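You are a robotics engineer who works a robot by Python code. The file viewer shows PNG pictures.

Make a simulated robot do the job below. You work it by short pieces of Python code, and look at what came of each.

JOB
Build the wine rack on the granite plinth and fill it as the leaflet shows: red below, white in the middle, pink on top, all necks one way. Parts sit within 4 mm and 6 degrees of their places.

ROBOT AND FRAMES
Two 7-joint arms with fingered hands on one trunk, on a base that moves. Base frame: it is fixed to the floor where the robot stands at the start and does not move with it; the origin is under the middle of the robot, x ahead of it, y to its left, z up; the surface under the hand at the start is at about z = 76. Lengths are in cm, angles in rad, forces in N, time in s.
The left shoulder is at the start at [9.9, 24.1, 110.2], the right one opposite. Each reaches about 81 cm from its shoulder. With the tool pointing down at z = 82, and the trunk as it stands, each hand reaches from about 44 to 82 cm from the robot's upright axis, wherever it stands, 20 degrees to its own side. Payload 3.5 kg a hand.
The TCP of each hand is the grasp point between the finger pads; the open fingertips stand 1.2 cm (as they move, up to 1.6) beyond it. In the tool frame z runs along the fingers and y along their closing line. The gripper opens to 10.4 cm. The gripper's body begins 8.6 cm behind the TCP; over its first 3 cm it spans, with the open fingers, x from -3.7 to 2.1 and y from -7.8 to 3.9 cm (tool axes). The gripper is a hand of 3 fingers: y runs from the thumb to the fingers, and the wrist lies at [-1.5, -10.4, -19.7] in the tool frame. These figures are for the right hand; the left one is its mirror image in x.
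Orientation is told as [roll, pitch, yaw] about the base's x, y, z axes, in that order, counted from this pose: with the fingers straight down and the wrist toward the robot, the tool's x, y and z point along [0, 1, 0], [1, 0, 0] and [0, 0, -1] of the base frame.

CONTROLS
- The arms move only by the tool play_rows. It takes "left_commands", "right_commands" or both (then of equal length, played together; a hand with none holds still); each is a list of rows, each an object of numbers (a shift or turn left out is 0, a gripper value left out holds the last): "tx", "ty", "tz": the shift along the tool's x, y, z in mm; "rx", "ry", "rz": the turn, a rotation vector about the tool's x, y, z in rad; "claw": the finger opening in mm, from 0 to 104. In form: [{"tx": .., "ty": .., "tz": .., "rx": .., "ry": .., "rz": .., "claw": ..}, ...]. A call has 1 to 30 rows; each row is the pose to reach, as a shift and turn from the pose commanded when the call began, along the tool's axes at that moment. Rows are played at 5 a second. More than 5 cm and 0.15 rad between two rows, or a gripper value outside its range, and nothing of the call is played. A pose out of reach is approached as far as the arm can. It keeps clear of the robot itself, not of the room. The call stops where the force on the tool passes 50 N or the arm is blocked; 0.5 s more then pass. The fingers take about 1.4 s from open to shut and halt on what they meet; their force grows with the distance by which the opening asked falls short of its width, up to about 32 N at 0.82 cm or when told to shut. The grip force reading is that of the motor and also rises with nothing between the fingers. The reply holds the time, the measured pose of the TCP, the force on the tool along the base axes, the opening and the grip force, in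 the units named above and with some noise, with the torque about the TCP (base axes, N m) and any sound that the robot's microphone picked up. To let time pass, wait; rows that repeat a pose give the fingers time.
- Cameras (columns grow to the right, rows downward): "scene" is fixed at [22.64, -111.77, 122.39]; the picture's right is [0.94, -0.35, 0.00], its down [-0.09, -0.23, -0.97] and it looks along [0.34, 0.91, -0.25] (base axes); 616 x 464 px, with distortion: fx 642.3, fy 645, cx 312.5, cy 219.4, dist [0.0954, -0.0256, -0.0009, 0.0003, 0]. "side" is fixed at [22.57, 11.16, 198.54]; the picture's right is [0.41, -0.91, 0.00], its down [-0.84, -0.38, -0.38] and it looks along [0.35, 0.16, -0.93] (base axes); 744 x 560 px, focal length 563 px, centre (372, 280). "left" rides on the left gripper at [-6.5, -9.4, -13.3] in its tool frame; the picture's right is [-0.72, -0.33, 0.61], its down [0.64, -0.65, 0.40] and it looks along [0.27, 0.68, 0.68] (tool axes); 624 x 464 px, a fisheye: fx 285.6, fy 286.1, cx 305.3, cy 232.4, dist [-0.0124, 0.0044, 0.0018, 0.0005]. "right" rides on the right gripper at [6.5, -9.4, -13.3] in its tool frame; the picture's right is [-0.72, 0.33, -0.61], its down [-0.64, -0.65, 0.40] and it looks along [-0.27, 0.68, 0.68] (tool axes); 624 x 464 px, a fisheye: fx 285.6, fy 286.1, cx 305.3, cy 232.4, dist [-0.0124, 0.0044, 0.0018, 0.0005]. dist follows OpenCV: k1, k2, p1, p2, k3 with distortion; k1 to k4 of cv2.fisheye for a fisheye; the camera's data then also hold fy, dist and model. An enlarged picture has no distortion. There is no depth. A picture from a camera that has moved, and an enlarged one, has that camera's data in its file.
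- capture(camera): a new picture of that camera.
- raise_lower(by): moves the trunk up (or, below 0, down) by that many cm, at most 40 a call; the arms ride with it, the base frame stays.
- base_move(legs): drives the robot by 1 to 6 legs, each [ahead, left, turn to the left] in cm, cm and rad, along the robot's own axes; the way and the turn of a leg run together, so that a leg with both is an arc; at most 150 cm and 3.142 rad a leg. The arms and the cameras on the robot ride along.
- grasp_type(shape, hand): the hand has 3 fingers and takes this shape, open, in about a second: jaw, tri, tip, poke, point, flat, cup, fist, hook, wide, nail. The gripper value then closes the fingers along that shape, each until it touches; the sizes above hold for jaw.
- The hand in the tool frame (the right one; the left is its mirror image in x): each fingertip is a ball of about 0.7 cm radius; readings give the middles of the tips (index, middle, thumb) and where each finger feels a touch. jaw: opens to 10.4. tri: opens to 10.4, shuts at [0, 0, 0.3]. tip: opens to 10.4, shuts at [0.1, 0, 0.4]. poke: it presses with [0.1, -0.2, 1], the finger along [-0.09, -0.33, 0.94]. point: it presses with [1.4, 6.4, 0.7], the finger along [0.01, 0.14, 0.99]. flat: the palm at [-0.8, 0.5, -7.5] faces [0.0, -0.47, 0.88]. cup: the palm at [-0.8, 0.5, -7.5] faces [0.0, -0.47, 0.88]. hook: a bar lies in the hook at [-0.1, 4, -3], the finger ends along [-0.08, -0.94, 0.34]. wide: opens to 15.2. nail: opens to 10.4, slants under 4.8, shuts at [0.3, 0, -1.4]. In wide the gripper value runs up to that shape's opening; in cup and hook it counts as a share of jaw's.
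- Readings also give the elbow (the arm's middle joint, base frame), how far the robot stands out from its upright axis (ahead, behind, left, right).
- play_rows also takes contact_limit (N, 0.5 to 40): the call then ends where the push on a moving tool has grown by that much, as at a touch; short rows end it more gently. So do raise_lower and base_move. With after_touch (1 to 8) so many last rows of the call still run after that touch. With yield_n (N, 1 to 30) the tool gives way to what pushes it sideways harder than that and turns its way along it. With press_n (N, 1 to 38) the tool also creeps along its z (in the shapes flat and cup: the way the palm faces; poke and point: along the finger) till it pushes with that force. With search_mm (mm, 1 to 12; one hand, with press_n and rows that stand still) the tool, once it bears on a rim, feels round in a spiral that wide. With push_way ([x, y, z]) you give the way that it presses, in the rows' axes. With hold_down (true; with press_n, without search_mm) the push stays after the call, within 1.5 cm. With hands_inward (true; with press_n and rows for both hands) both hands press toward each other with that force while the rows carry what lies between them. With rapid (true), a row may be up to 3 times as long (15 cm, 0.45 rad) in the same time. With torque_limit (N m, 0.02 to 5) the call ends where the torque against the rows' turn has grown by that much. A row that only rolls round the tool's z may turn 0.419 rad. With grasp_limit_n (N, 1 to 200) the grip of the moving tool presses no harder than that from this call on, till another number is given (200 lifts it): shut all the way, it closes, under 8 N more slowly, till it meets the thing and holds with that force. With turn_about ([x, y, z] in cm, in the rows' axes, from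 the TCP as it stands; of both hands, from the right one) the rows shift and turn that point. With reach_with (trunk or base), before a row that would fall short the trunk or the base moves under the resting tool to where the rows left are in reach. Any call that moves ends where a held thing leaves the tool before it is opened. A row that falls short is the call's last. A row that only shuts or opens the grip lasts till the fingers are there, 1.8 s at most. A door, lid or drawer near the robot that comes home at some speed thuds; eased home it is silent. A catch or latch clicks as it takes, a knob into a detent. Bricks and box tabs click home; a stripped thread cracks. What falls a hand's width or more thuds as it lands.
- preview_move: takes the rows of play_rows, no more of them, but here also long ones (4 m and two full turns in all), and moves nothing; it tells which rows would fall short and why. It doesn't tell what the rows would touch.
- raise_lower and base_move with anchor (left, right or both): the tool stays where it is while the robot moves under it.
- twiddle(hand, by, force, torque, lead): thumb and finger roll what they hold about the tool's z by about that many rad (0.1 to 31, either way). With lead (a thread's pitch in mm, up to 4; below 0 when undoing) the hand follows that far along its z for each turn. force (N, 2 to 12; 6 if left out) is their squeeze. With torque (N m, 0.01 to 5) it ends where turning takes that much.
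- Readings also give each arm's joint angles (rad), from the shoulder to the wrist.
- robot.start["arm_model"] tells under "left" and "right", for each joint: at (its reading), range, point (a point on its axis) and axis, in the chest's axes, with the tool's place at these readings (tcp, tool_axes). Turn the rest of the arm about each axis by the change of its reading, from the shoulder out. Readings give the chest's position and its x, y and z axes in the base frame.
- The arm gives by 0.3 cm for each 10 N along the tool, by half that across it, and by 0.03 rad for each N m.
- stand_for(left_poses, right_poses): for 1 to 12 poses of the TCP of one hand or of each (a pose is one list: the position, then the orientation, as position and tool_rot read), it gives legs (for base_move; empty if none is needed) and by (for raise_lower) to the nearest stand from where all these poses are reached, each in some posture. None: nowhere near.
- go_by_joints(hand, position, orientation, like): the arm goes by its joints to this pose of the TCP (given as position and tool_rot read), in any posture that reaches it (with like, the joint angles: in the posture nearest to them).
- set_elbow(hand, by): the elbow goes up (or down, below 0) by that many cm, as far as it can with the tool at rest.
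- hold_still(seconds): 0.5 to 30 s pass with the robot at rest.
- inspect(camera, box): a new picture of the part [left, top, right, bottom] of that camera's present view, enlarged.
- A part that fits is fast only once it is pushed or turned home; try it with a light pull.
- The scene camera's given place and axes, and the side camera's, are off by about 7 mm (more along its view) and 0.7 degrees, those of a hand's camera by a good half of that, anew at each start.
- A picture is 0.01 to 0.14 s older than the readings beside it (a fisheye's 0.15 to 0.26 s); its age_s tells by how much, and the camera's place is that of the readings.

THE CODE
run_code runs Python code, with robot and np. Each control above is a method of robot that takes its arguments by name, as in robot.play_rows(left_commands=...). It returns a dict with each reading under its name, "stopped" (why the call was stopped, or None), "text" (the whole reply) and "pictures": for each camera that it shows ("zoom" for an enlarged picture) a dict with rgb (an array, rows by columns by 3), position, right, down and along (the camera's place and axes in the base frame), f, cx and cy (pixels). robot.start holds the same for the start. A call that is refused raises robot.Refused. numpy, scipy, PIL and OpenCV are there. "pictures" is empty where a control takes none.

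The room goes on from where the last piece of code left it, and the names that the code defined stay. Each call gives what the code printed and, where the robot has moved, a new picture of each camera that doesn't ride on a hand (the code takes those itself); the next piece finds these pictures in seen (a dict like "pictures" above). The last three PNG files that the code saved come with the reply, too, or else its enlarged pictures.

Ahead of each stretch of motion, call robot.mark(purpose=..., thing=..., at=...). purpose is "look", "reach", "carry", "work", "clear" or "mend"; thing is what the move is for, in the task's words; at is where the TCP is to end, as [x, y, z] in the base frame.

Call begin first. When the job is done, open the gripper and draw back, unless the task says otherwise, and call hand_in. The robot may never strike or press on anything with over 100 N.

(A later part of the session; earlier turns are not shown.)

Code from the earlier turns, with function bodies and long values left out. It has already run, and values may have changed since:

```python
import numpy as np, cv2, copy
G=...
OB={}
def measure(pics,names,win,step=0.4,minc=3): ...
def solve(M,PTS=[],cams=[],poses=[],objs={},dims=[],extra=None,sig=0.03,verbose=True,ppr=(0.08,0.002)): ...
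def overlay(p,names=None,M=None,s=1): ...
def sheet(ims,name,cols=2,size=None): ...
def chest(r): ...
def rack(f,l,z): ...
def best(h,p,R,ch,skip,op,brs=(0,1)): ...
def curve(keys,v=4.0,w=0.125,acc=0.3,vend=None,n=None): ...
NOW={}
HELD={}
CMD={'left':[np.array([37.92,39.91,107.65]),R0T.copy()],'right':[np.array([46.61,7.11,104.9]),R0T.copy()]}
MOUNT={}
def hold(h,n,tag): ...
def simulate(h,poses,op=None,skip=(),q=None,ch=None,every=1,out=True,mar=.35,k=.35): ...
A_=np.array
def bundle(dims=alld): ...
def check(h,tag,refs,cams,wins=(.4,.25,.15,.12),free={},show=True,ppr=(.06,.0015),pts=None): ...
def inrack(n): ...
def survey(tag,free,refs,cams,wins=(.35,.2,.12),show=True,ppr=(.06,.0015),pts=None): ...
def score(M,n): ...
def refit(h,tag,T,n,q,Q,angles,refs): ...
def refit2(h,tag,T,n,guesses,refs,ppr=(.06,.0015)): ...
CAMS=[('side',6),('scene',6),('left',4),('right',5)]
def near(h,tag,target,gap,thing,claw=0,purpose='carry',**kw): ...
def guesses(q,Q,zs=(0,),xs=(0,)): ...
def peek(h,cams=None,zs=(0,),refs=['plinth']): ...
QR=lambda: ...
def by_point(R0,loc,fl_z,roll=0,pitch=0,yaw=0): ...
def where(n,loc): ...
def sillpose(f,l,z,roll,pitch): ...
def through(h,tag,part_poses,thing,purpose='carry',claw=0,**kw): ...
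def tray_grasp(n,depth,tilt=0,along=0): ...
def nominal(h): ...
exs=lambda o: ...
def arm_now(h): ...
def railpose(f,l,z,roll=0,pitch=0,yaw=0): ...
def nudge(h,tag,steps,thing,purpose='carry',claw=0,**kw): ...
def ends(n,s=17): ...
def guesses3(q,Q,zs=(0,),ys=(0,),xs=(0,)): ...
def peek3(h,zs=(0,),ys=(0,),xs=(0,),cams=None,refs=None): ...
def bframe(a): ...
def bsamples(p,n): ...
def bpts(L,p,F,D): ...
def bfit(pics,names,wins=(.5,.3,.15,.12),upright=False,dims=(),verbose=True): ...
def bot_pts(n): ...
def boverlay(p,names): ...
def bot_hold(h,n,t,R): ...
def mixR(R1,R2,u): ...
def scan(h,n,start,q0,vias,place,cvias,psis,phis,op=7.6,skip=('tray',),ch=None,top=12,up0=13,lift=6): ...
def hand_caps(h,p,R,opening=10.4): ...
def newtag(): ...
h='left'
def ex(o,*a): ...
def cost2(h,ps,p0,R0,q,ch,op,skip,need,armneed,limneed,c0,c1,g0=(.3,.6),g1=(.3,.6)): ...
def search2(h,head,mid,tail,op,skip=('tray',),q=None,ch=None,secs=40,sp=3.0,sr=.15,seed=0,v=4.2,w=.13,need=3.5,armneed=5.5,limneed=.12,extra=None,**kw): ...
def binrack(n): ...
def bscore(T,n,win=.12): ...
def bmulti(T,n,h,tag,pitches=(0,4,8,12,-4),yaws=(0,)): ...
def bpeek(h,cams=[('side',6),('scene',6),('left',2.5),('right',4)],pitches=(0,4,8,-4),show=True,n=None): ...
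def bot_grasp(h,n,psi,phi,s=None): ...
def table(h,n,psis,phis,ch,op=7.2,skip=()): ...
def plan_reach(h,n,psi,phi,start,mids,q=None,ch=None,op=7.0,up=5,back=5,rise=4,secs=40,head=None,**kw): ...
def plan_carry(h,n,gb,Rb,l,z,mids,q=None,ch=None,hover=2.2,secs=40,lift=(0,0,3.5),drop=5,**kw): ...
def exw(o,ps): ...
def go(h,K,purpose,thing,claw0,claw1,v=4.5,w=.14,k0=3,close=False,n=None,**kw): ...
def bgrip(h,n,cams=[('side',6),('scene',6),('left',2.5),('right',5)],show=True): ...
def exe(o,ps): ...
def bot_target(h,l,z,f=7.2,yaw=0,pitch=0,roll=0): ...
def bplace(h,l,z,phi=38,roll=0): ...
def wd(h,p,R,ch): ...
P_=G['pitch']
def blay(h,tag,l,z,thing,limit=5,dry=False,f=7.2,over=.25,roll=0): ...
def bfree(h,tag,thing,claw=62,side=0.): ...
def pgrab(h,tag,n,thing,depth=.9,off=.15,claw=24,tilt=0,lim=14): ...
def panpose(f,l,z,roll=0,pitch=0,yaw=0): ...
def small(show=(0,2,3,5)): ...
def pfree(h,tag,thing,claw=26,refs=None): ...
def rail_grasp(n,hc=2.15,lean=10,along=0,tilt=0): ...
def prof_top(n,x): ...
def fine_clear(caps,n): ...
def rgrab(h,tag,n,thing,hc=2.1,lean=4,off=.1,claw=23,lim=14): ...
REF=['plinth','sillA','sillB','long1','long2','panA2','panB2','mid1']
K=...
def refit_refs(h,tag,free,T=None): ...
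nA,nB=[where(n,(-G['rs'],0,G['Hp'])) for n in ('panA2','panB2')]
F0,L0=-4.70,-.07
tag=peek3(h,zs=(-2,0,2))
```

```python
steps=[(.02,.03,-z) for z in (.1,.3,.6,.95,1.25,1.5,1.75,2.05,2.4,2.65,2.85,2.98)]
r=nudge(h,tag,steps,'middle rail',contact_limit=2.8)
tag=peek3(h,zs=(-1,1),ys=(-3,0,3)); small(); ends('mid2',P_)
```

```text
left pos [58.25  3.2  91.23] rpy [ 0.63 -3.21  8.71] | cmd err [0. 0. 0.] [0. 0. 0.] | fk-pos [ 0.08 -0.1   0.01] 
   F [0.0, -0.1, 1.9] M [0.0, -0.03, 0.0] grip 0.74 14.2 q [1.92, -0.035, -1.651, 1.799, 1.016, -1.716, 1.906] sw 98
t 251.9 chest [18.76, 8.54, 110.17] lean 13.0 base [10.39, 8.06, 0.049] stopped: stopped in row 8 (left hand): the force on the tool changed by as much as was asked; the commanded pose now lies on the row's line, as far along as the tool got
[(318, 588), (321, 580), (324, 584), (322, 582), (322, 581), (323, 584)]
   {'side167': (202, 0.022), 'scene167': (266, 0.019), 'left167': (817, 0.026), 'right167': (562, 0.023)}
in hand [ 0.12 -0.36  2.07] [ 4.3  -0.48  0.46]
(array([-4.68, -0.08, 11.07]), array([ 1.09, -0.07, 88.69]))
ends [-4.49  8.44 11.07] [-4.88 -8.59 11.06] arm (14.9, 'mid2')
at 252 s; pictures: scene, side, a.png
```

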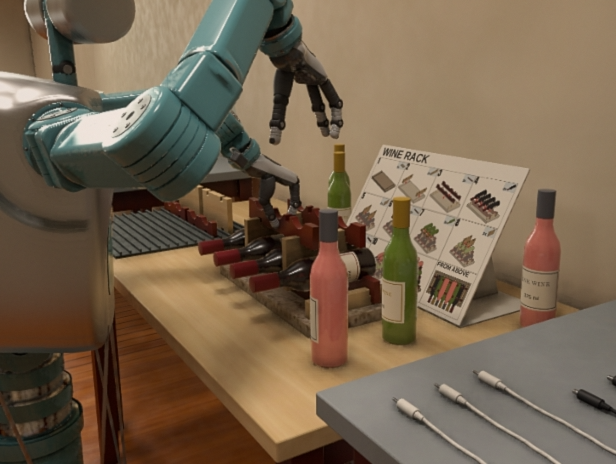

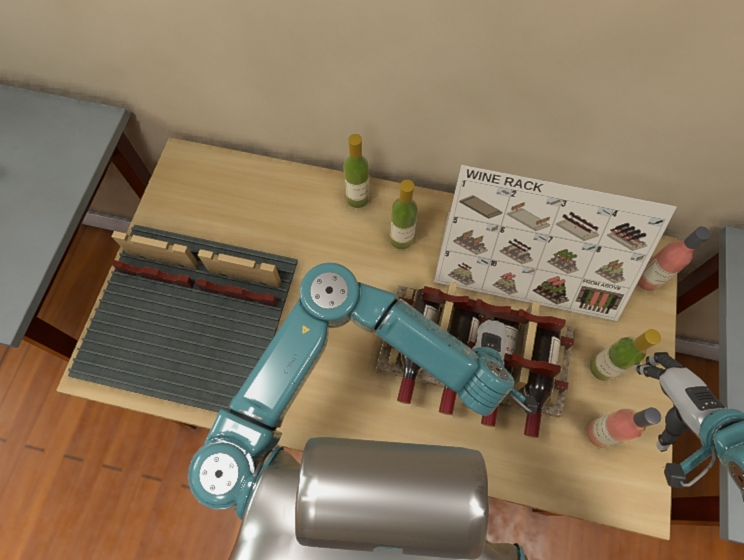

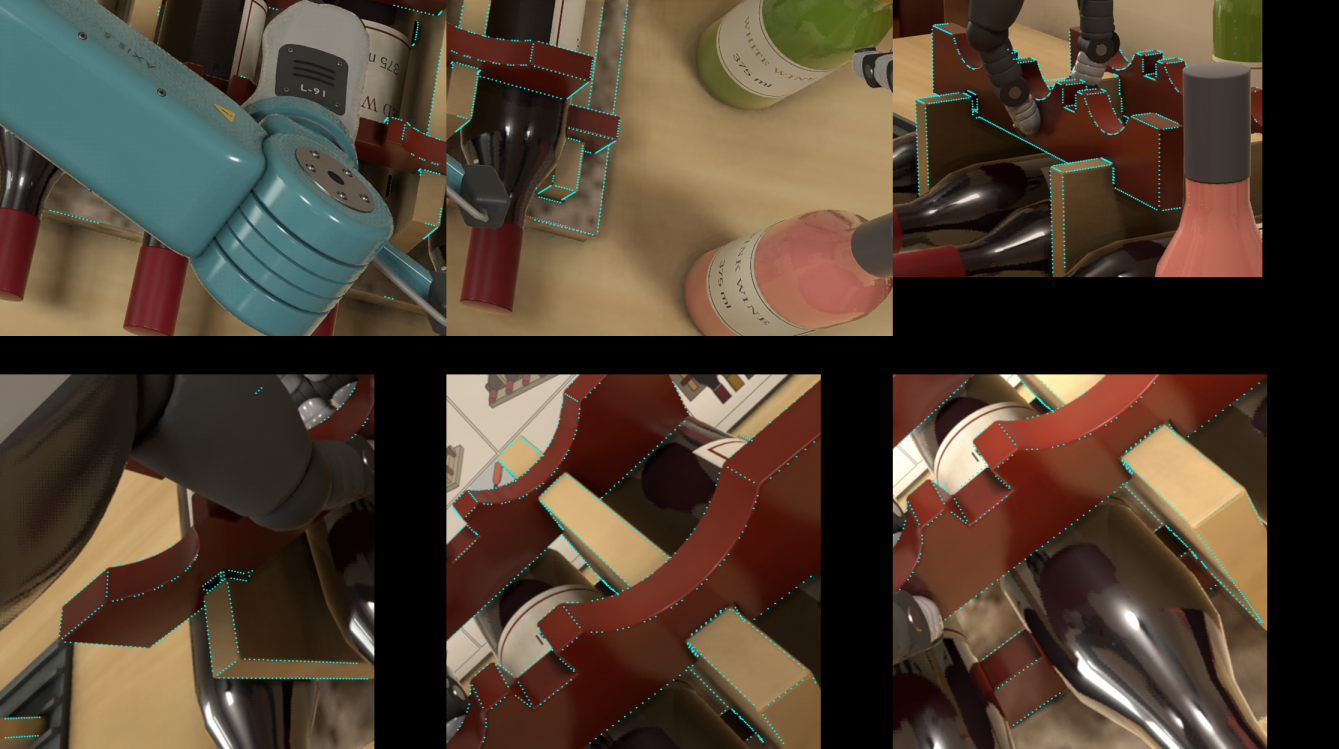

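```python
r=nudge(h,tag,[(0,0,.15,0,0,.2),(-.01,0,.27,0,0,.8),(-.02,0,.27,0,0,1.3)],'middle rail',purpose='mend')
tag=peek3(h,zs=(-1,1),ys=(-2,0,2)); small(); ends('mid2',P_)
```

```text
left pos [58.2   3.29 91.6 ] rpy [ 0.63 -3.09  9.91] | cmd err [-0.11  0.17  0.07] [ 0.07  0.13 -0.16] | fk-pos [ 0.05 -0.2  -0.02] 
   F [-0.6, 1.3, -0.7] M [0.0, 0.02, -0.03] grip 0.74 13.9 q [1.923, -0.044, -1.642, 1.791, 1.026, -1.737, 1.922] sw 98
t 252.7 chest [18.77, 8.55, 110.17] lean 13.1 base [10.39, 8.06, 0.049] stopped: None
[(395, 533), (394, 533), (393, 534), (394, 533), (394, 533), (393, 533)]
   {'side168': (195, 0.027), 'scene168': (267, 0.021), 'left168': (761, 0.027), 'right168': (568, 0.026)}
in hand [ 0.1  -0.38  2.06] [ 4.36 -1.42  1.32]
(array([-4.78, -0.09, 11.35]), array([ 1.16,  0.83, 88.96]))
ends [-4.63  8.42 11.23] [-4.94 -8.61 11.47] arm (15.0, 'mid2')
at 253 s; pictures: scene, side, a.png
```

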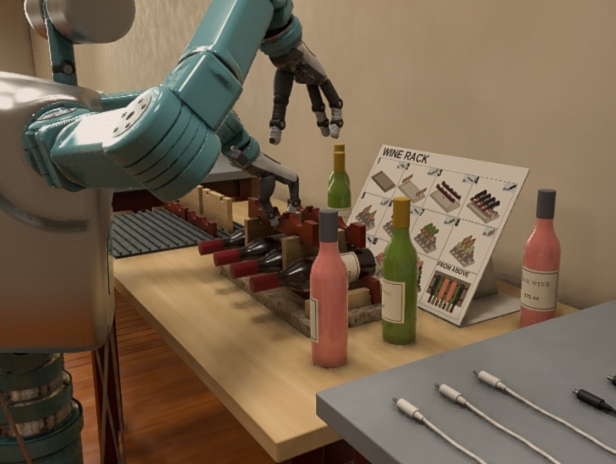

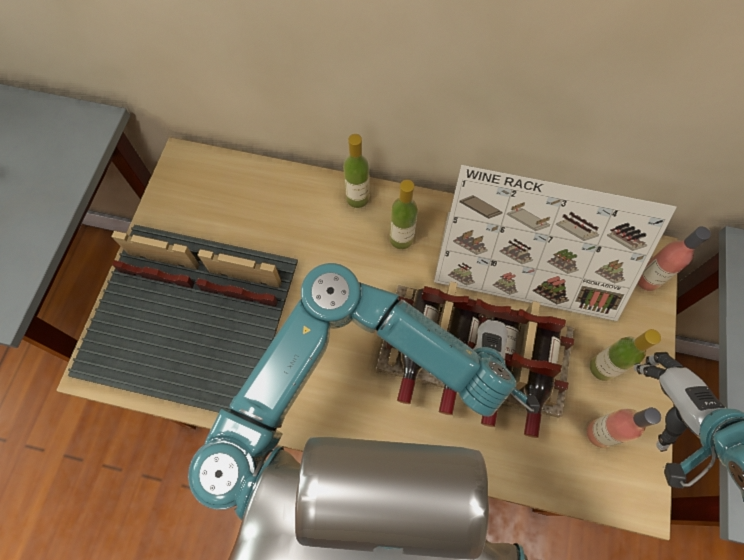

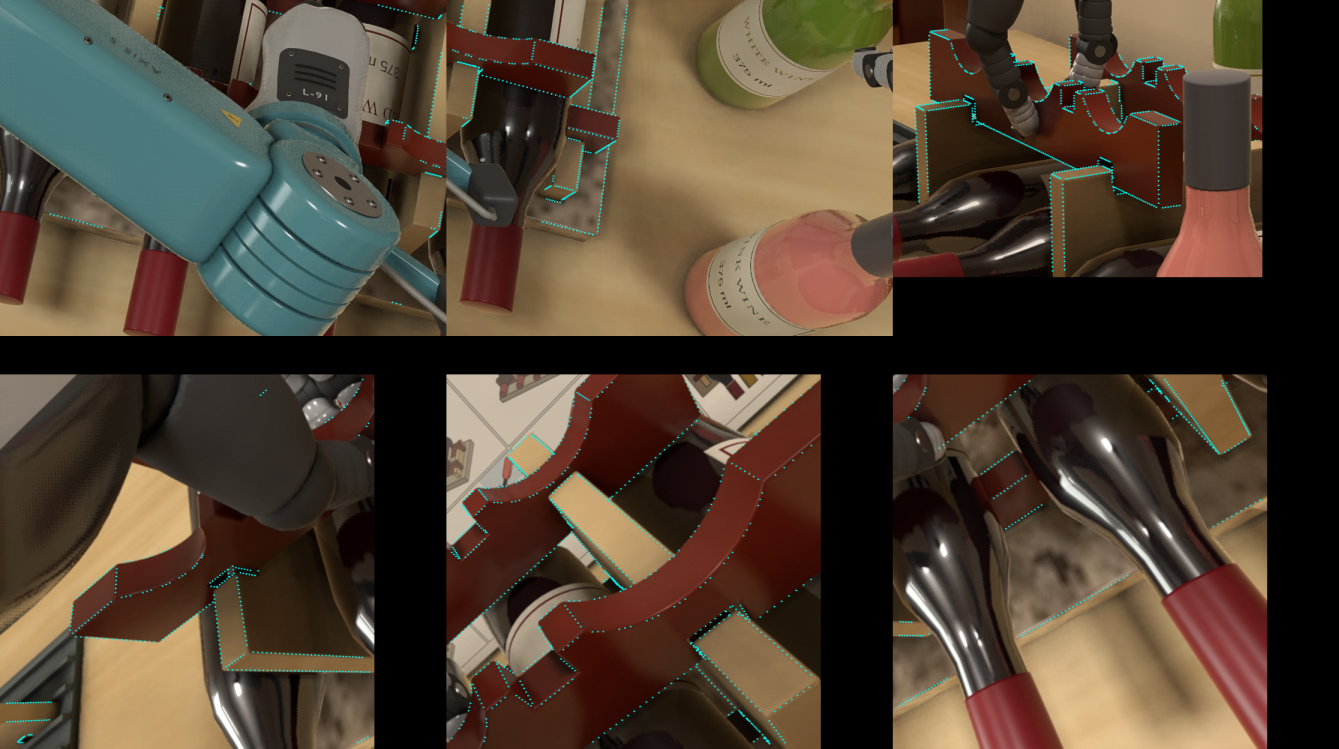

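```python
r=nudge(h,tag,[(.03,0,0,0,0,.5),(.06,0,0,-.4,0,.95),(.06,0,-.1,-1.0,0,1.0),(.06,0,-.22,-1.6,0,1.0)],'middle rail',contact_limit=2.5)
tag=peek3(h,zs=(-1,1),ys=(-2,0,2)); small(); ends('mid2',P_)
```

```text
left pos [58.3   3.22 91.24] rpy [-0.8  -3.21 11.12] | cmd err [-0.02  0.09 -0.09] [0.23 0.02 0.13] | fk-pos [ 0.11 -0.06  0.15] 
   F [-0.3, 0.3, -0.9] M [0.01, 0.0, 0.04] grip 0.74 13.8 q [1.913, -0.033, -1.642, 1.801, 1.012, -1.733, 1.95] sw 98
t 254.0 chest [18.77, 8.54, 110.17] lean 13.0 base [10.39, 8.06, 0.049] stopped: None
[(298, 538), (297, 538), (296, 537), (324, 508), (300, 539), (296, 535)]
   {'side169': (201, 0.041), 'scene169': (262, 0.023), 'left169': (753, 0.026), 'right169': (542, 0.027)}
in hand [ 0.09 -0.37  2.08] [ 4.35 -1.62  1.68]
(array([-4.68, -0.1 , 11.18]), array([ 1.09,  2.47, 89.85]))
ends [-4.66  8.41 10.81] [-4.7  -8.61 11.55] arm (15.2, 'mid2')
at 254 s; pictures: scene, side, a.png
```

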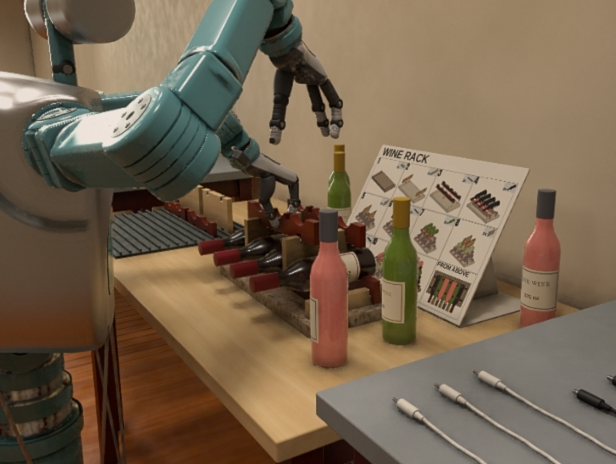

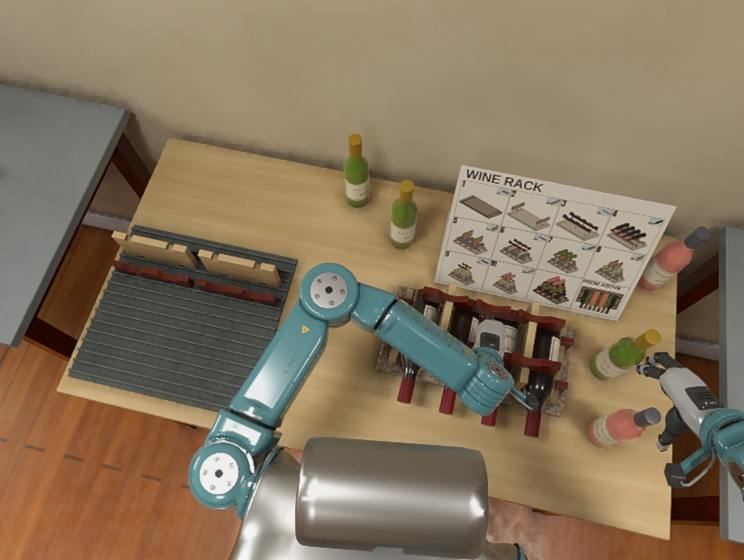

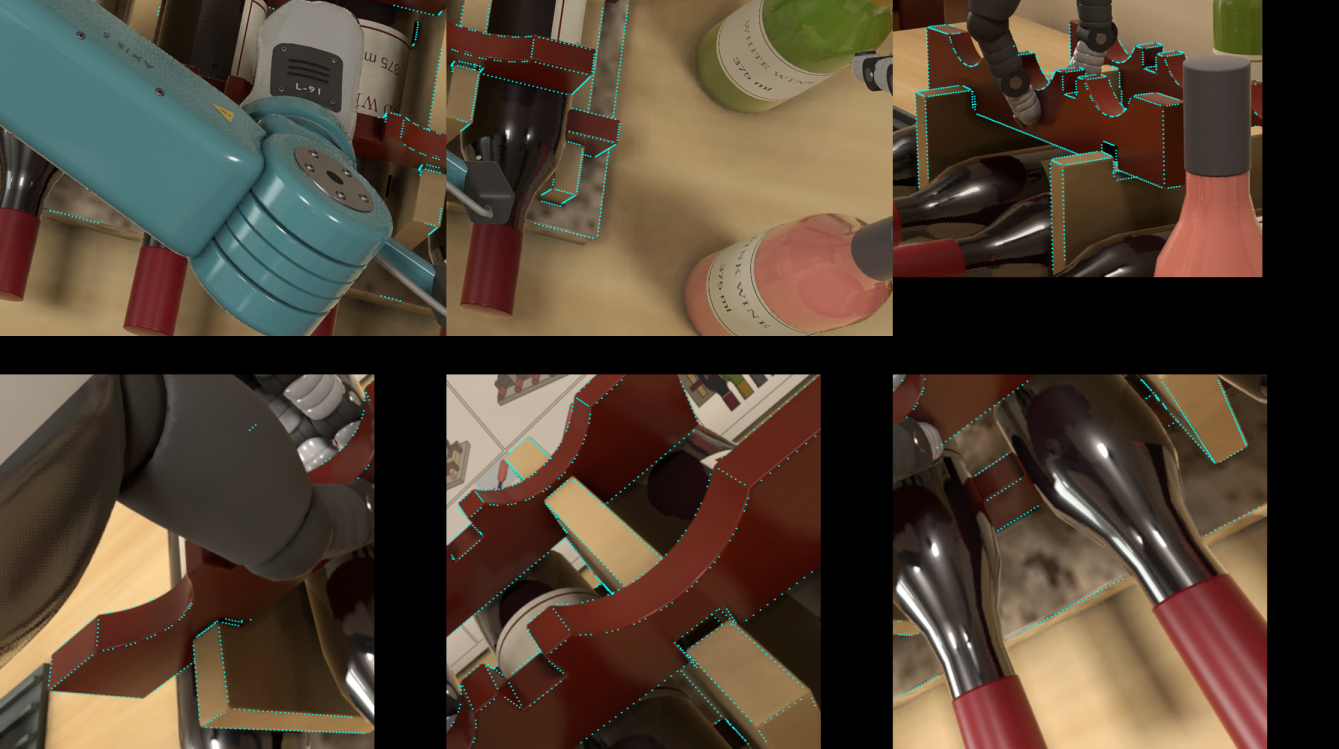

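```python
steps=[(0,0,-.12,.5),(0,0,-.3,1.2),(0,0,-.5,1.9),(0,0,-.75,2.4),(0,0,-1.05,2.45),(0,0,-1.3,2.45),(0,0,-1.5,2.45),(0,0,-1.62,2.45)]
r=nudge(h,tag,steps,'middle rail',contact_limit=3)
tag=peek3(h,zs=(-1,1),ys=(-2,0,2)); small(); ends('mid2',P_)
```

```text
left pos [58.26  3.22 90.17] rpy [ 1.38 -2.98 11.  ] | cmd err [0. 0. 0.] [0. 0. 0.] | fk-pos [ 0.06 -0.02 -0.09] 
   F [0.4, -1.1, 0.6] M [-0.02, 0.0, -0.01] grip 0.65 14.3 q [1.911, -0.059, -1.681, 1.773, 1.021, -1.726, 1.944] sw 99
t 256.1 chest [18.76, 8.54, 110.19] lean 13.0 base [10.39, 8.06, 0.049] stopped: stopped in row 8 (left hand): the force on the tool changed by as much as was asked; the commanded pose now lies on the row's line, as far along as the tool got
[(376, 476), (377, 475), (377, 475), (376, 475), (376, 475), (377, 476)]
   {'side170': (164, 0.021), 'scene170': (261, 0.017), 'left170': (762, 0.027), 'right170': (583, 0.021)}
in hand [ 0.11 -0.31  2.09] [ 3.73 -1.42  1.45]
(array([-4.66,  0.01,  9.87]), array([ 0.64,  0.06, 90.01]))
ends [-4.66  8.53  9.86] [-4.66 -8.5   9.88] arm (15.3, 'mid2')
at 256 s; pictures: scene, side, a.png
```

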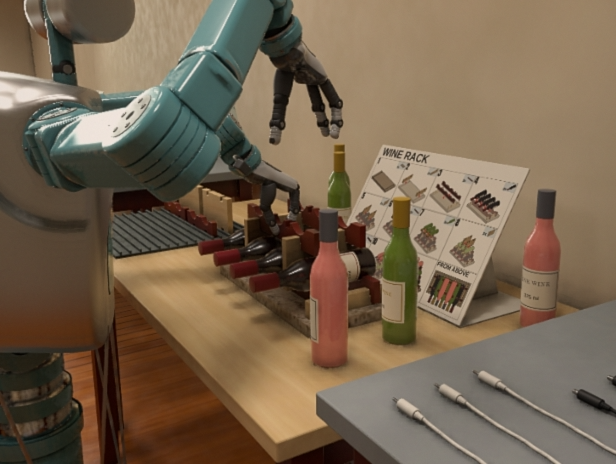

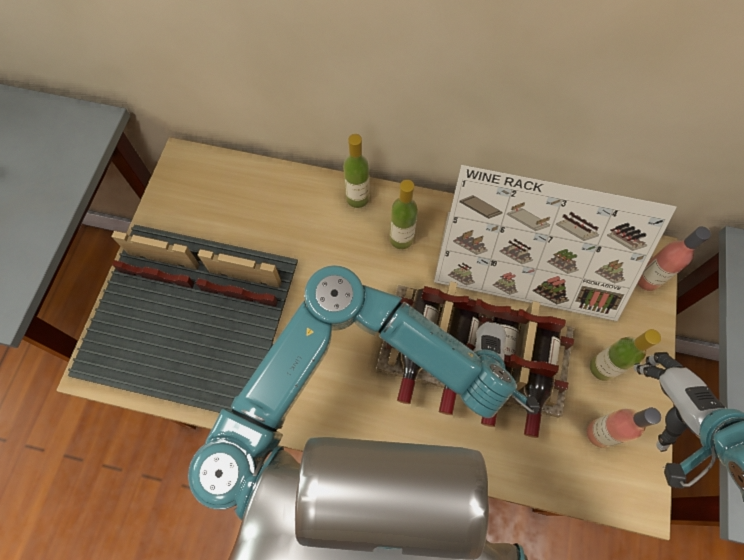

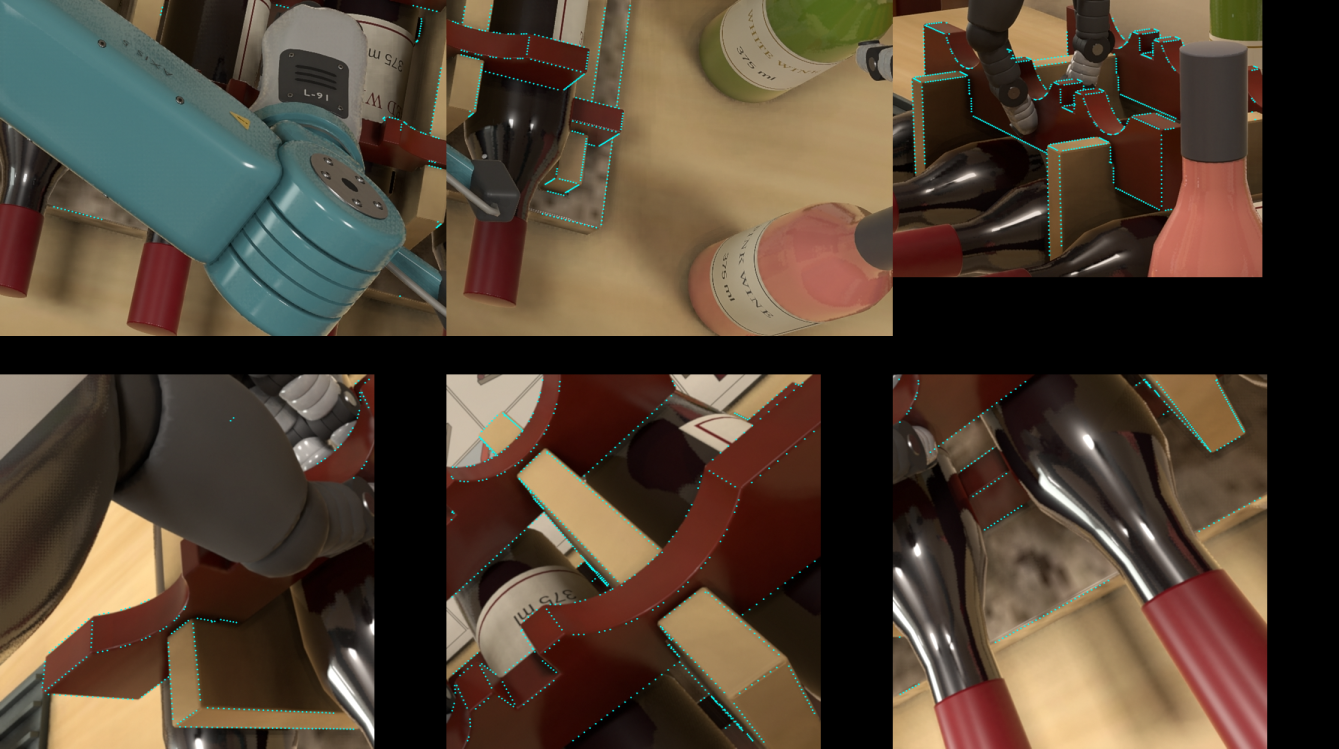

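```python
tag=pfree(h,tag,'middle rail',24); REF=['plinth','sillA','sillB','long1','long2','panA2','panB2','mid1','mid2']; bpeek.refs=REF
ZW=15.5; ch=chest(NOW)
table(h,'g2',range(-90,20,10),(38,44),ch)
table(h,'g1',range(-70,20,10),(38,44),ch,skip=('g2',))
for l,ro in ((0,0),(P_,10)):
    for phi in (34,38,44): print(l,phi,best(h,*bplace(h,l,ZW,phi,ro),ch,(),6.3))
```

```text
left pos [58.38  3.19 90.15] rpy [ 1.38 -2.98 11.  ] | cmd err [ 0.08 -0.01  0.06] [ 0.02  0.13 -0.06] | fk-pos [ 0.01 -0.07 -0.07] 
   F [-0.1, 0.1, -0.6] M [-0.02, 0.02, -0.01] grip 2.5 0.1 q [1.911, -0.061, -1.681, 1.768, 1.021, -1.724, 1.943] sw 99
t 257.6 chest [18.76, 8.54, 110.19] lean 13.0 base [10.39, 8.06, 0.049] stopped: None
None [[-0.6, 1.86, 0.43], [1.08, 1.88, 0.37], [-0.02, -1.95, 0.34]]
   {'side171': (160, 0.021), 'scene171': (260, 0.018), 'left171': (875, 0.039), 'right171': (573, 0.022)}
[('left171', array([ 0.02,  0.03, -0.03]), array([-0.09, -0.07,  0.07])), ('right171', array([-0.04, -0.06, -0.01]), array([ 0.04, -0.03, -0.04]))]
mid2 (array([-4.62,  0.01,  9.86]), array([-0.28,  0.04, 89.99]))
g2 phi 38 psi -90 hand 2.6 d 55.0 {0: [(-15, 100), (130, 135)], 1: [(105, 135)]}
g2 phi 38 psi -80 hand 3.5 d 52.0 {0: [(-15, 105), (125, 135)], 1: [(5, 95), (115, 135)]}
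g2 phi 38 psi -70 hand 4.6 d 49.3 {0: [(-15, 130)], 1: [(-15, 130)]}
g2 phi 38 psi -60 hand 5.1 d 47.2 {0: [(-15, 115)], 1: [(-5, 100)]}
g2 phi 38 psi -50 hand 5.0 d 45.6 {0: [(-15, 110)]}
g2 phi 38 psi -40 hand 5.3 d 44.8 {0: [(-15, 110)]}
g2 phi 38 psi -30 hand 5.7 d 44.8 {0: [(-15, 100)], 1: [(-15, -15), (120, 130)]}
g2 phi 38 psi -20 hand 3.9 d 45.6 {0: [(-15, 95)], 1: [(-15, 20), (105, 135)]}
g2 phi 44 psi -90 hand 3.1 d 54.3 {0: [(-15, 105), (135, 135)], 1: [(115, 135)]}
g2 phi 44 psi -80 hand 3.8 d 51.5 {0: [(-15, 115), (130, 130)], 1: [(0, 110), (125, 130)]}
g2 phi 44 psi -70 hand 4.8 d 49.1 {0: [(-15, 125)], 1: [(-10, 120)]}
g2 phi 44 psi -60 hand 5.2 d 47.1 {0: [(-15, 125)], 1: [(10, 120)]}
g2 phi 44 psi -50 hand 5.1 d 45.8 {0: [(-15, 125)], 1: [(55, 120)]}
g2 phi 44 psi -40 hand 5.3 d 45.2 {0: [(-15, 120)], 1: [(95, 130)]}
g2 phi 44 psi -30 hand 5.7 d 45.4 {0: [(-15, 110)], 1: [(-15, -5), (95, 135)]}
g2 phi 44 psi -20 hand 4.0 d 46.3 {0: [(-15, 105)], 1: [(-15, 15), (95, 135)]}
g1 phi 38 psi -60 hand 3.7 d 56.1 {0: [(-15, 105), (130, 135)], 1: [(0, 95), (125, 135)]}
g1 phi 38 psi -50 hand 4.0 d 53.8 {0: [(-15, 10), (25, 120), (130, 135)], 1: [(-10, 10), (25, 120), (130, 135)]}
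g1 phi 38 psi -40 hand 4.6 d 52.2 {0: [(-15, 120)], 1: [(25, 120)]}
g1 phi 38 psi -30 hand 5.0 d 51.2 {0: [(-15, 120)], 1: [(95, 130)]}
g1 phi 38 psi -20 hand 5.6 d 51.1 {0: [(-15, 115)], 1: [(-15, -15), (105, 135)]}
g1 phi 38 psi -10 hand 6.2 d 51.7 {0: [(-15, 105)], 1: [(-15, 15), (100, 135)]}
g1 phi 38 psi 0 hand 6.7 d 53.1 {0: [(-15, 100)], 1: [(-15, 30), (95, 135)]}
g1 phi 38 psi 10 hand 6.7 d 55.1 {0: [(-15, 95)], 1: [(-15, 35), (95, 135)]}
g1 phi 44 psi -60 hand 3.6 d 55.9 {0: [(-15, 120)], 1: [(-5, 115)]}
g1 phi 44 psi -50 hand 4.0 d 53.9 {0: [(-15, 135)], 1: [(0, 135)]}
g1 phi 44 psi -40 hand 4.5 d 52.4 {0: [(-15, 135)], 1: [(35, 135)]}
g1 phi 44 psi -30 hand 5.0 d 51.7 {0: [(-15, 135)], 1: [(70, 135)]}
g1 phi 44 psi -20 hand 5.6 d 51.7 {0: [(-15, 130)], 1: [(-15, -10), (85, 135)]}
g1 phi 44 psi -10 hand 6.2 d 52.4 {0: [(-15, 125)], 1: [(-15, 10), (90, 135)]}
g1 phi 44 psi 0 hand 6.7 d 53.8 {0: [(-15, 120)], 1: [(-15, 25), (90, 135)]}
g1 phi 44 psi 10 hand 6.7 d 55.9 {0: [(-15, 125)], 1: [(-15, 30), (85, 135)]}
0 34 (1.5, np.float64(36.45534499281686), {0: [(10, 160)], 1: [(25, 45), (95, 155)]})
0 38 (1.5, np.float64(35.593972849910166), {0: [(10, 165)], 1: [(30, 50), (95, 155)]})
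0 44 (1.4, np.float64(34.439035547496445), {0: [(5, 165)], 1: [(45, 50), (90, 155)]})
8.518237324077315 34 (1.4, np.float64(29.84804905998598), {0: [(-5, -5), (5, 140)], 1: [(-5, -5), (5, 50), (90, 125)]})
8.518237324077315 38 (1.3, np.float64(28.900788374515436), {0: [(15, 140)], 1: [(15, 50), (90, 115)]})
8.518237324077315 44 (1.2, np.float64(27.664231954894706), {0: [(25, 140)], 1: [(25, 50), (85, 100)]})
at 258 s; pictures: scene, side, a.png
```

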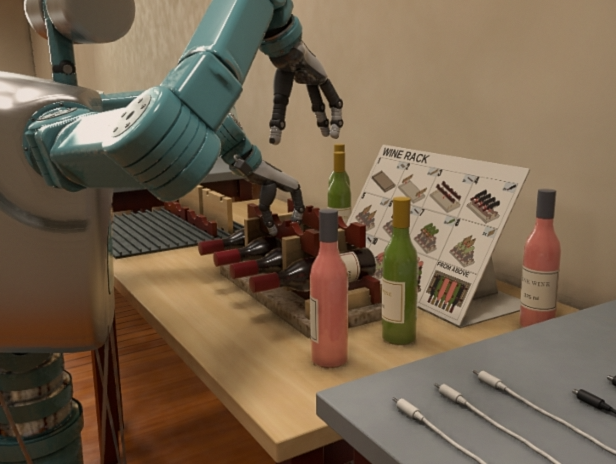

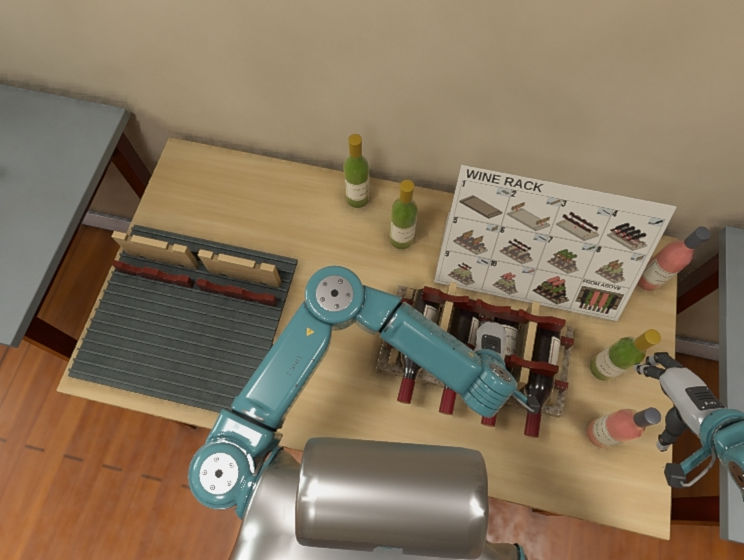

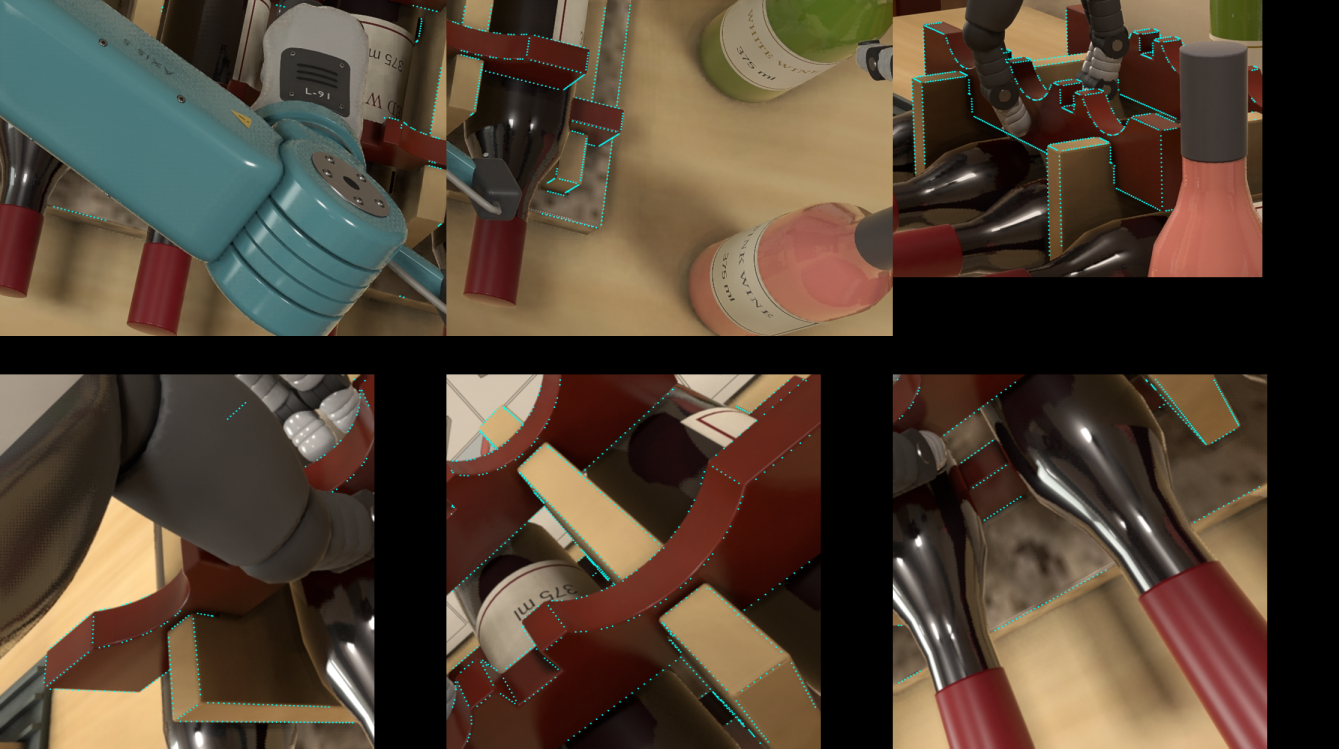

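```python
t,R=CMD[h]; tips=[(t+R@A_(p)-rack(0,0,0))@QR() for p in NOW['left_fingertips']]; print(np.round(tips,2)); face=-4.63+G['t']/2
gap=min(tips[0][0],tips[1][0])-.7-face; print('finger gap',gap,'thumb gap',-4.63-G['t']/2-tips[2][0]-.7)
tb=t-QR()[:,0]*.4
K,gb,Rb=plan_reach(h,'g2',-48,40,(tb,R),[(60,16,102,.3),(68,34,98,.75),(74,39,91,1.0)],secs=70,limneed=.15,v=4.5,w=.14,seed=1,extra=exw,rise=2.5,back=5,up=7,op=6)
ps=curve(K,v=4.5,w=.14); q1=simulate(h,ps,[2.4]*3+[7.6]*(len(ps)-3),skip=()); print(simulate.W); KA=K
bot_hold(h,'g2',gb,Rb)
Kc,tp=plan_carry(h,'g2',gb,Rb,0,ZW,[(78,30,97,.15),(70,22,105,.55),(63,8,104,.9)],q=q1,secs=60,extra=exe,limneed=.12,hover=2.4)
simulate(h,curve(Kc,v=4.0,w=.125),5.2,q=q1,every=2); print(simulate.W); HELD.pop(h)
```

```text
[[-2.48 -0.72 11.64]
 [-2.51  0.95 11.74]
 [-6.3  -0.24 11.54]]
finger gap 0.7303079006140272 thumb gap 0.27784872330511257
cost 12.0 -> 10.8 in 145 rounds {'hand': 2.1, 'held': 99, 'arm': 15.2, 'body': 6.9} {'hand': 0.0, 'held': 99, 'arm': 9.7, 'body': 17.5}
   via [ 58.6  10.7 100.8] [-5. -4. 12.]
   via [ 64.7  25.6 101.7] [-22.  -2.  29.]
   via [76.9 37.5 88.9] [-50.   0.  42.]
1 [58.   3.1 91. ] sw 100 [ 1.94 -0.06 -1.67  1.78  1.05 -1.73  1.95] (16.2, 'mid2') (0.3, 'mid2') 
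2 [58.   3.4 93. ] sw 101 [ 1.99 -0.05 -1.65  1.79  1.1  -1.73  1.94] (18.0, 'mid2') (0.5, 'mid2') 
3 [58.2  4.6 96. ] sw 102 [ 2.05  0.01 -1.61  1.82  1.15 -1.74  1.92] (20.5, 'mid2') (2.8, 'mid2') 
4 [58.7  7.7 98.8] sw 102 [ 2.1   0.14 -1.57  1.92  1.19 -1.72  1.92] (22.4, 'mid2') (5.7, 'mid2') 
5 [ 59.6  11.7 100.1] sw 100 [ 2.11  0.3  -1.55  2.02  1.18 -1.69  1.93] (22.8, 'mid2') (6.6, 'mid2') 
6 [ 60.9  15.7 100.8] sw 98 [ 2.1   0.46 -1.54  2.09  1.15 -1.65  1.93] (22.5, 'mid2') (7.2, 'mid2') 
7 [ 62.6  19.6 100.8] sw 95 [ 2.07  0.61 -1.54  2.13  1.1  -1.58  1.93] (22.1, 'mid2') (7.5, 'mid2') 
8 [ 64.6  23.4 100.1] sw 92 [ 2.02  0.75 -1.54  2.15  1.03 -1.49  1.94] (21.4, 'mid2') (7.8, 'mid1') 
9 [66.9 26.7 98.6] sw 90 [ 1.95  0.87 -1.55  2.13  0.94 -1.37  1.95] (20.5, 'mid2') (7.4, 'mid1') 
10 [69.3 29.6 96.6] sw 89 [ 1.86  0.95 -1.57  2.09  0.83 -1.22  1.99] (19.7, 'mid2') (5.8, 'g2') 
11 [71.8 32.1 94.2] sw 90 [ 1.76  1.   -1.57  2.02  0.72 -1.06  2.06] (19.1, 'mid2') (4.3, 'g2') 
12 [74.4 34.1 91.4] sw 90 [ 1.66  1.01 -1.57  1.91  0.6  -0.9   2.16] (16.0, 'panA1') (3.7, 'g2') 
13 [77.  34.5 88.5] sw 91 [ 1.56  0.96 -1.56  1.79  0.46 -0.78  2.28] (12.3, 'panA1') (3.6, 'g2') 
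14 [78.8 32.7 86.6] sw 90 [ 1.51  0.87 -1.55  1.69  0.39 -0.76  2.34] (10.9, 'panA1') (1.9, 'g2') 
15 [80.  31.1 85.5] sw 89 [ 1.49  0.8  -1.55  1.62  0.37 -0.76  2.35] (10.4, 'panA1') (1.0, 'g2') 
16 [80.9 30.1 84.8] sw 89 [ 1.48  0.75 -1.55  1.57  0.36 -0.76  2.36] (10.2, 'panA1') (0.8, 'g2') 
17 [81.2 29.7 84.6] sw 89 [ 1.48  0.73 -1.55  1.55  0.35 -0.75  2.36] (10.1, 'panA1') (0.8, 'g2') 
{'arm': (10.1, 'panA1'), 'hand': (0.3, 'mid2'), 'held': (99, ''), 'short': 0, 'lim': 0.27, 'sw': 89, 'n': 17}
cost 7.5 -> 7.0 in 82 rounds {'hand': 5.7, 'held': -1.1, 'arm': 9.6, 'body': 17.4} {'hand': 3.1, 'held': 0.9, 'arm': 16.5, 'body': 9.6}
   via [77.3 24.2 96.3] [-36. -10.  20.]
   via [70.4 15.5 99.9] [ -6. -23. -20.]
   via [ 69.1  14.  100.7] [  0. -24. -27.]
1 [81.2 29.7 85.3] sw 89 [ 1.5   0.74 -1.55  1.56  0.37 -0.76  2.35] (10.6, 'panA1') (5.8, 'g1') (-0.4, 'table') 
3 [80.2 28.3 89.5] sw 90 [ 1.61  0.77 -1.58  1.65  0.48 -0.8   2.21] (12.3, 'mid1') (6.2, 'leaflet') (3.8, 'table') 
5 [78.2 25.5 93.5] sw 92 [ 1.75  0.77 -1.64  1.75  0.6  -0.82  1.99] (13.9, 'mid1') (5.6, 'leaflet') (4.1, 'leaflet') 
7 [76.1 22.7 96.1] sw 94 [ 1.86  0.76 -1.68  1.82  0.69 -0.83  1.79] (15.3, 'mid2') (5.0, 'leaflet') (3.6, 'leaflet') 
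9 [73.9 20.  97.9] sw 96 [ 1.95  0.73 -1.72  1.88  0.74 -0.83  1.61] (15.9, 'mid2') (5.9, 'mid1') (3.9, 'leaflet') 
11 [71.8 17.2 99.2] sw 99 [ 2.03  0.68 -1.76  1.94  0.77 -0.83  1.45] (16.4, 'mid2') (5.4, 'mid1') (5.1, 'leaflet') 
13 [ 69.6  14.6 100.2] sw 102 [ 2.11  0.63 -1.79  1.98  0.8  -0.83  1.3 ] (16.9, 'mid2') (5.7, 'mid1') (4.9, 'panB2') 
15 [ 67.8  12.3 100.6] sw 106 [ 2.18  0.56 -1.83  2.01  0.82 -0.82  1.14] (17.2, 'mid2') (6.1, 'mid1') (4.7, 'mid1') 
17 [ 66.   10.  100.7] sw 110 [ 2.24  0.49 -1.87  2.02  0.86 -0.8   0.98] (17.7, 'mid2') (6.5, 'mid1') (4.6, 'mid1') 
19 [ 64.2   7.7 100.5] sw 115 [ 2.31  0.4  -1.9   2.03  0.91 -0.78  0.83] (18.2, 'mid2') (7.1, 'mid1') (4.6, 'mid1') 
21 [62.5  5.5 99.7] sw 120 [ 2.36  0.3  -1.94  2.03  0.94 -0.76  0.69] (18.4, 'mid2') (7.1, 'mid2') (4.2, 'mid1') 
23 [61.4  4.1 97.8] sw 123 [ 2.36  0.22 -1.97  2.04  0.91 -0.76  0.62] (17.3, 'mid2') (4.9, 'mid2') (2.7, 'mid1') 
25 [61.1  3.8 96. ] sw 123 [ 2.32  0.2  -1.98  2.04  0.85 -0.77  0.64] (15.8, 'mid2') (3.1, 'mid2') (0.9, 'mid1') 
{'arm': (10.6, 'panA1'), 'hand': (3.1, 'mid2'), 'held': (-0.4, 'table'), 'short': 0, 'lim': 0.47, 'sw': 123, 'n': 25}
at 258 s; pictures: none, as the robot has not moved
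```

```python
r=nudge(h,tag,[(-.4,0,0),(-.7,0,0),(-.85,0,0),(-.93,0,0)],'middle rail',purpose='work',claw=24,contact_limit=3); print(r.get('left_touch'))
tag=newtag(); survey(tag,{'mid2':[0,1,3,5],'mid1':[0,1,3,5]},['plinth','sillA','sillB','long1','long2','panA2','panB2'],CAMS,show=False); small()
for n in ('mid1','mid2'): print(n,inrack(n),where(n,(P_/2,0,3)),where(n,(-P_/2,0,3)))
```

```text
left pos [57.48  2.97 90.12] rpy [ 1.26 -2.98 11.  ] | cmd err [ 0.   -0.05  0.02] [-0.06  0.07 -0.07] | fk-pos [-0.03 -0.07  0.02] 
   F [0.0, -0.5, -0.4] M [0.02, -0.02, -0.01] grip 2.6 0.1 q [1.909, -0.07, -1.674, 1.791, 1.025, -1.745, 1.965] sw 99
t 258.6 chest [18.76, 8.54, 110.19] lean 13.0 base [10.39, 8.06, 0.049] stopped: None
None
   {'side172': (555, 0.021), 'scene172': (328, 0.02), 'left172': (847, 0.026), 'right172': (698, 0.024)}
[('left172', array([0.13, 0.05, 0.03]), array([-0.07, -0.14,  0.13])), ('right172', array([-0.04, -0.07, -0.  ]), array([ 0.02, -0.03,  0.  ]))]
mid1 (array([ 4.9 , -0.1 ,  9.87]), array([-0.54,  0.  , 90.1 ])) [ 4.86  4.16 12.87] [ 4.88 -4.36 12.87]
mid2 (array([-4.64, -0.01,  9.86]), array([-0.38,  0.04, 90.09])) [-4.67  4.25 12.86] [-4.66 -4.26 12.86]
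at 259 s; pictures: scene, side, a.png
```

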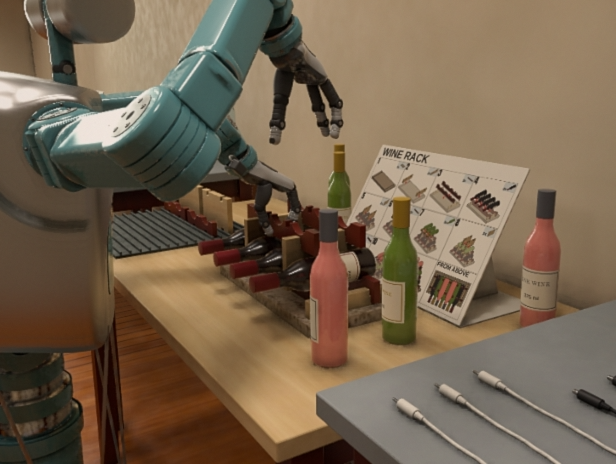

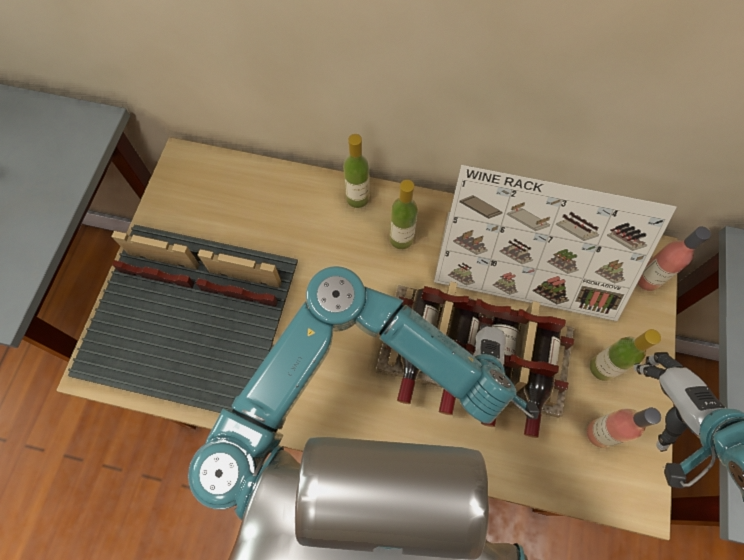

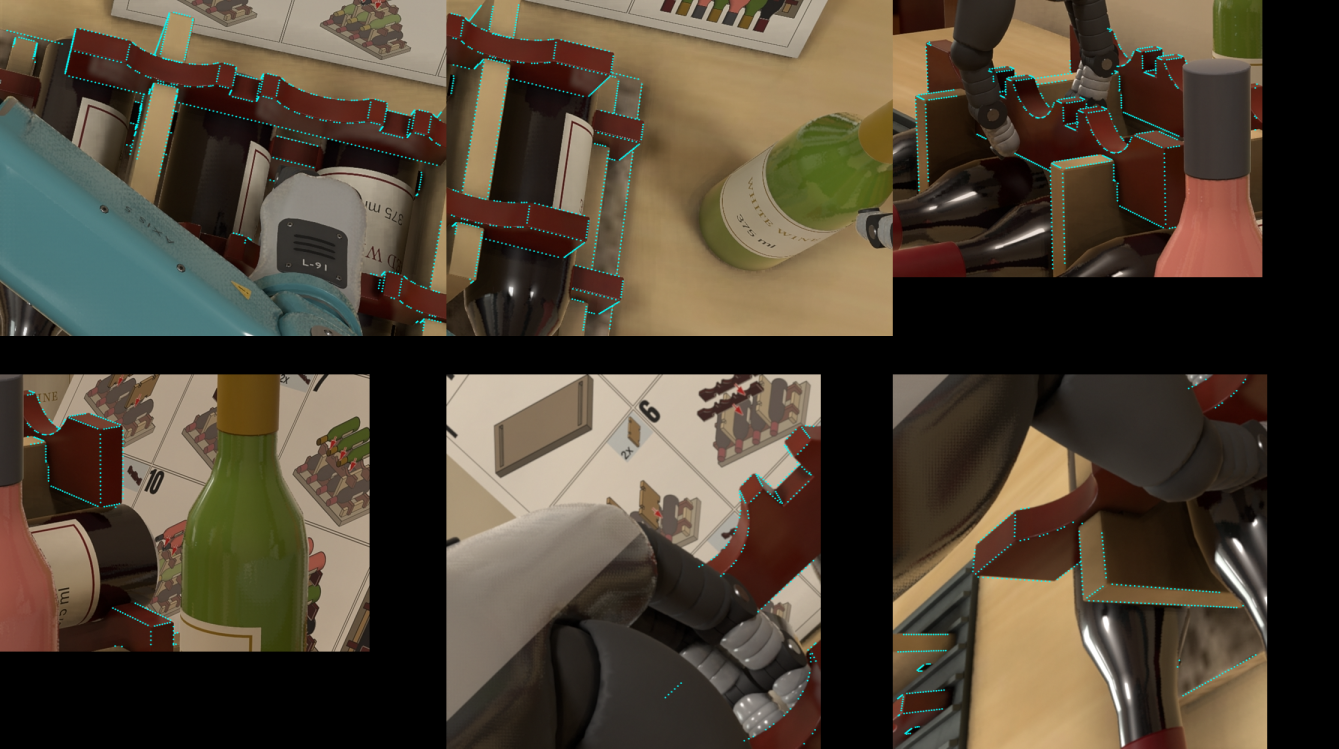

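```python
r=nudge(h,tag,[(-.09,0,0),(-.17,0,0)],'middle rail',purpose='work',claw=24,contact_limit=3); print(r.get('left_touch'))
tag=newtag(); survey(tag,{'mid2':[0,1,3,5],'mid1':[0,1,3,5]},['plinth','sillA','sillB','long1','long2','panA2','panB2'],CAMS,show=False); small()
for n in ('mid1','mid2'): print(n,inrack(n),where(n,(P_/2,0,3)),where(n,(-P_/2,0,3)))
```

```text
left pos [57.25  3.01 90.09] rpy [ 1.38 -2.98 11.  ] | cmd err [-0.18  0.03 -0.06] [ 0.11  0.15 -0.1 ] | fk-pos [ 0.08 -0.12  0.04] 
   F [1.0, -0.3, 0.3] M [-0.02, 0.02, -0.06] grip 2.62 0.0 q [1.909, -0.072, -1.674, 1.794, 1.026, -1.749, 1.97] sw 99
t 259.5 chest [18.77, 8.55, 110.19] lean 13.0 base [10.39, 8.06, 0.049] stopped: None
[[-0.59, 1.33, 0.33], [1.07, 1.44, 0.39], None]
   {'side173': (557, 0.022), 'scene173': (329, 0.02), 'left173': (966, 0.038), 'right173': (704, 0.023)}
[('left173', array([0.08, 0.03, 0.02]), array([-0.08, -0.05,  0.12])), ('right173', array([-0.03, -0.07, -0.01]), array([ 0.02, -0.02,  0.  ]))]
mid1 (array([ 4.89, -0.1 ,  9.87]), array([-0.51,  0.  , 90.1 ])) [ 4.86  4.16 12.87] [ 4.88 -4.36 12.87]
mid2 (array([-4.7 , -0.01,  9.86]), array([-0.34,  0.04, 90.  ])) [-4.72  4.25 12.86] [-4.72 -4.26 12.86]
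at 260 s; pictures: scene, side, a.png
```

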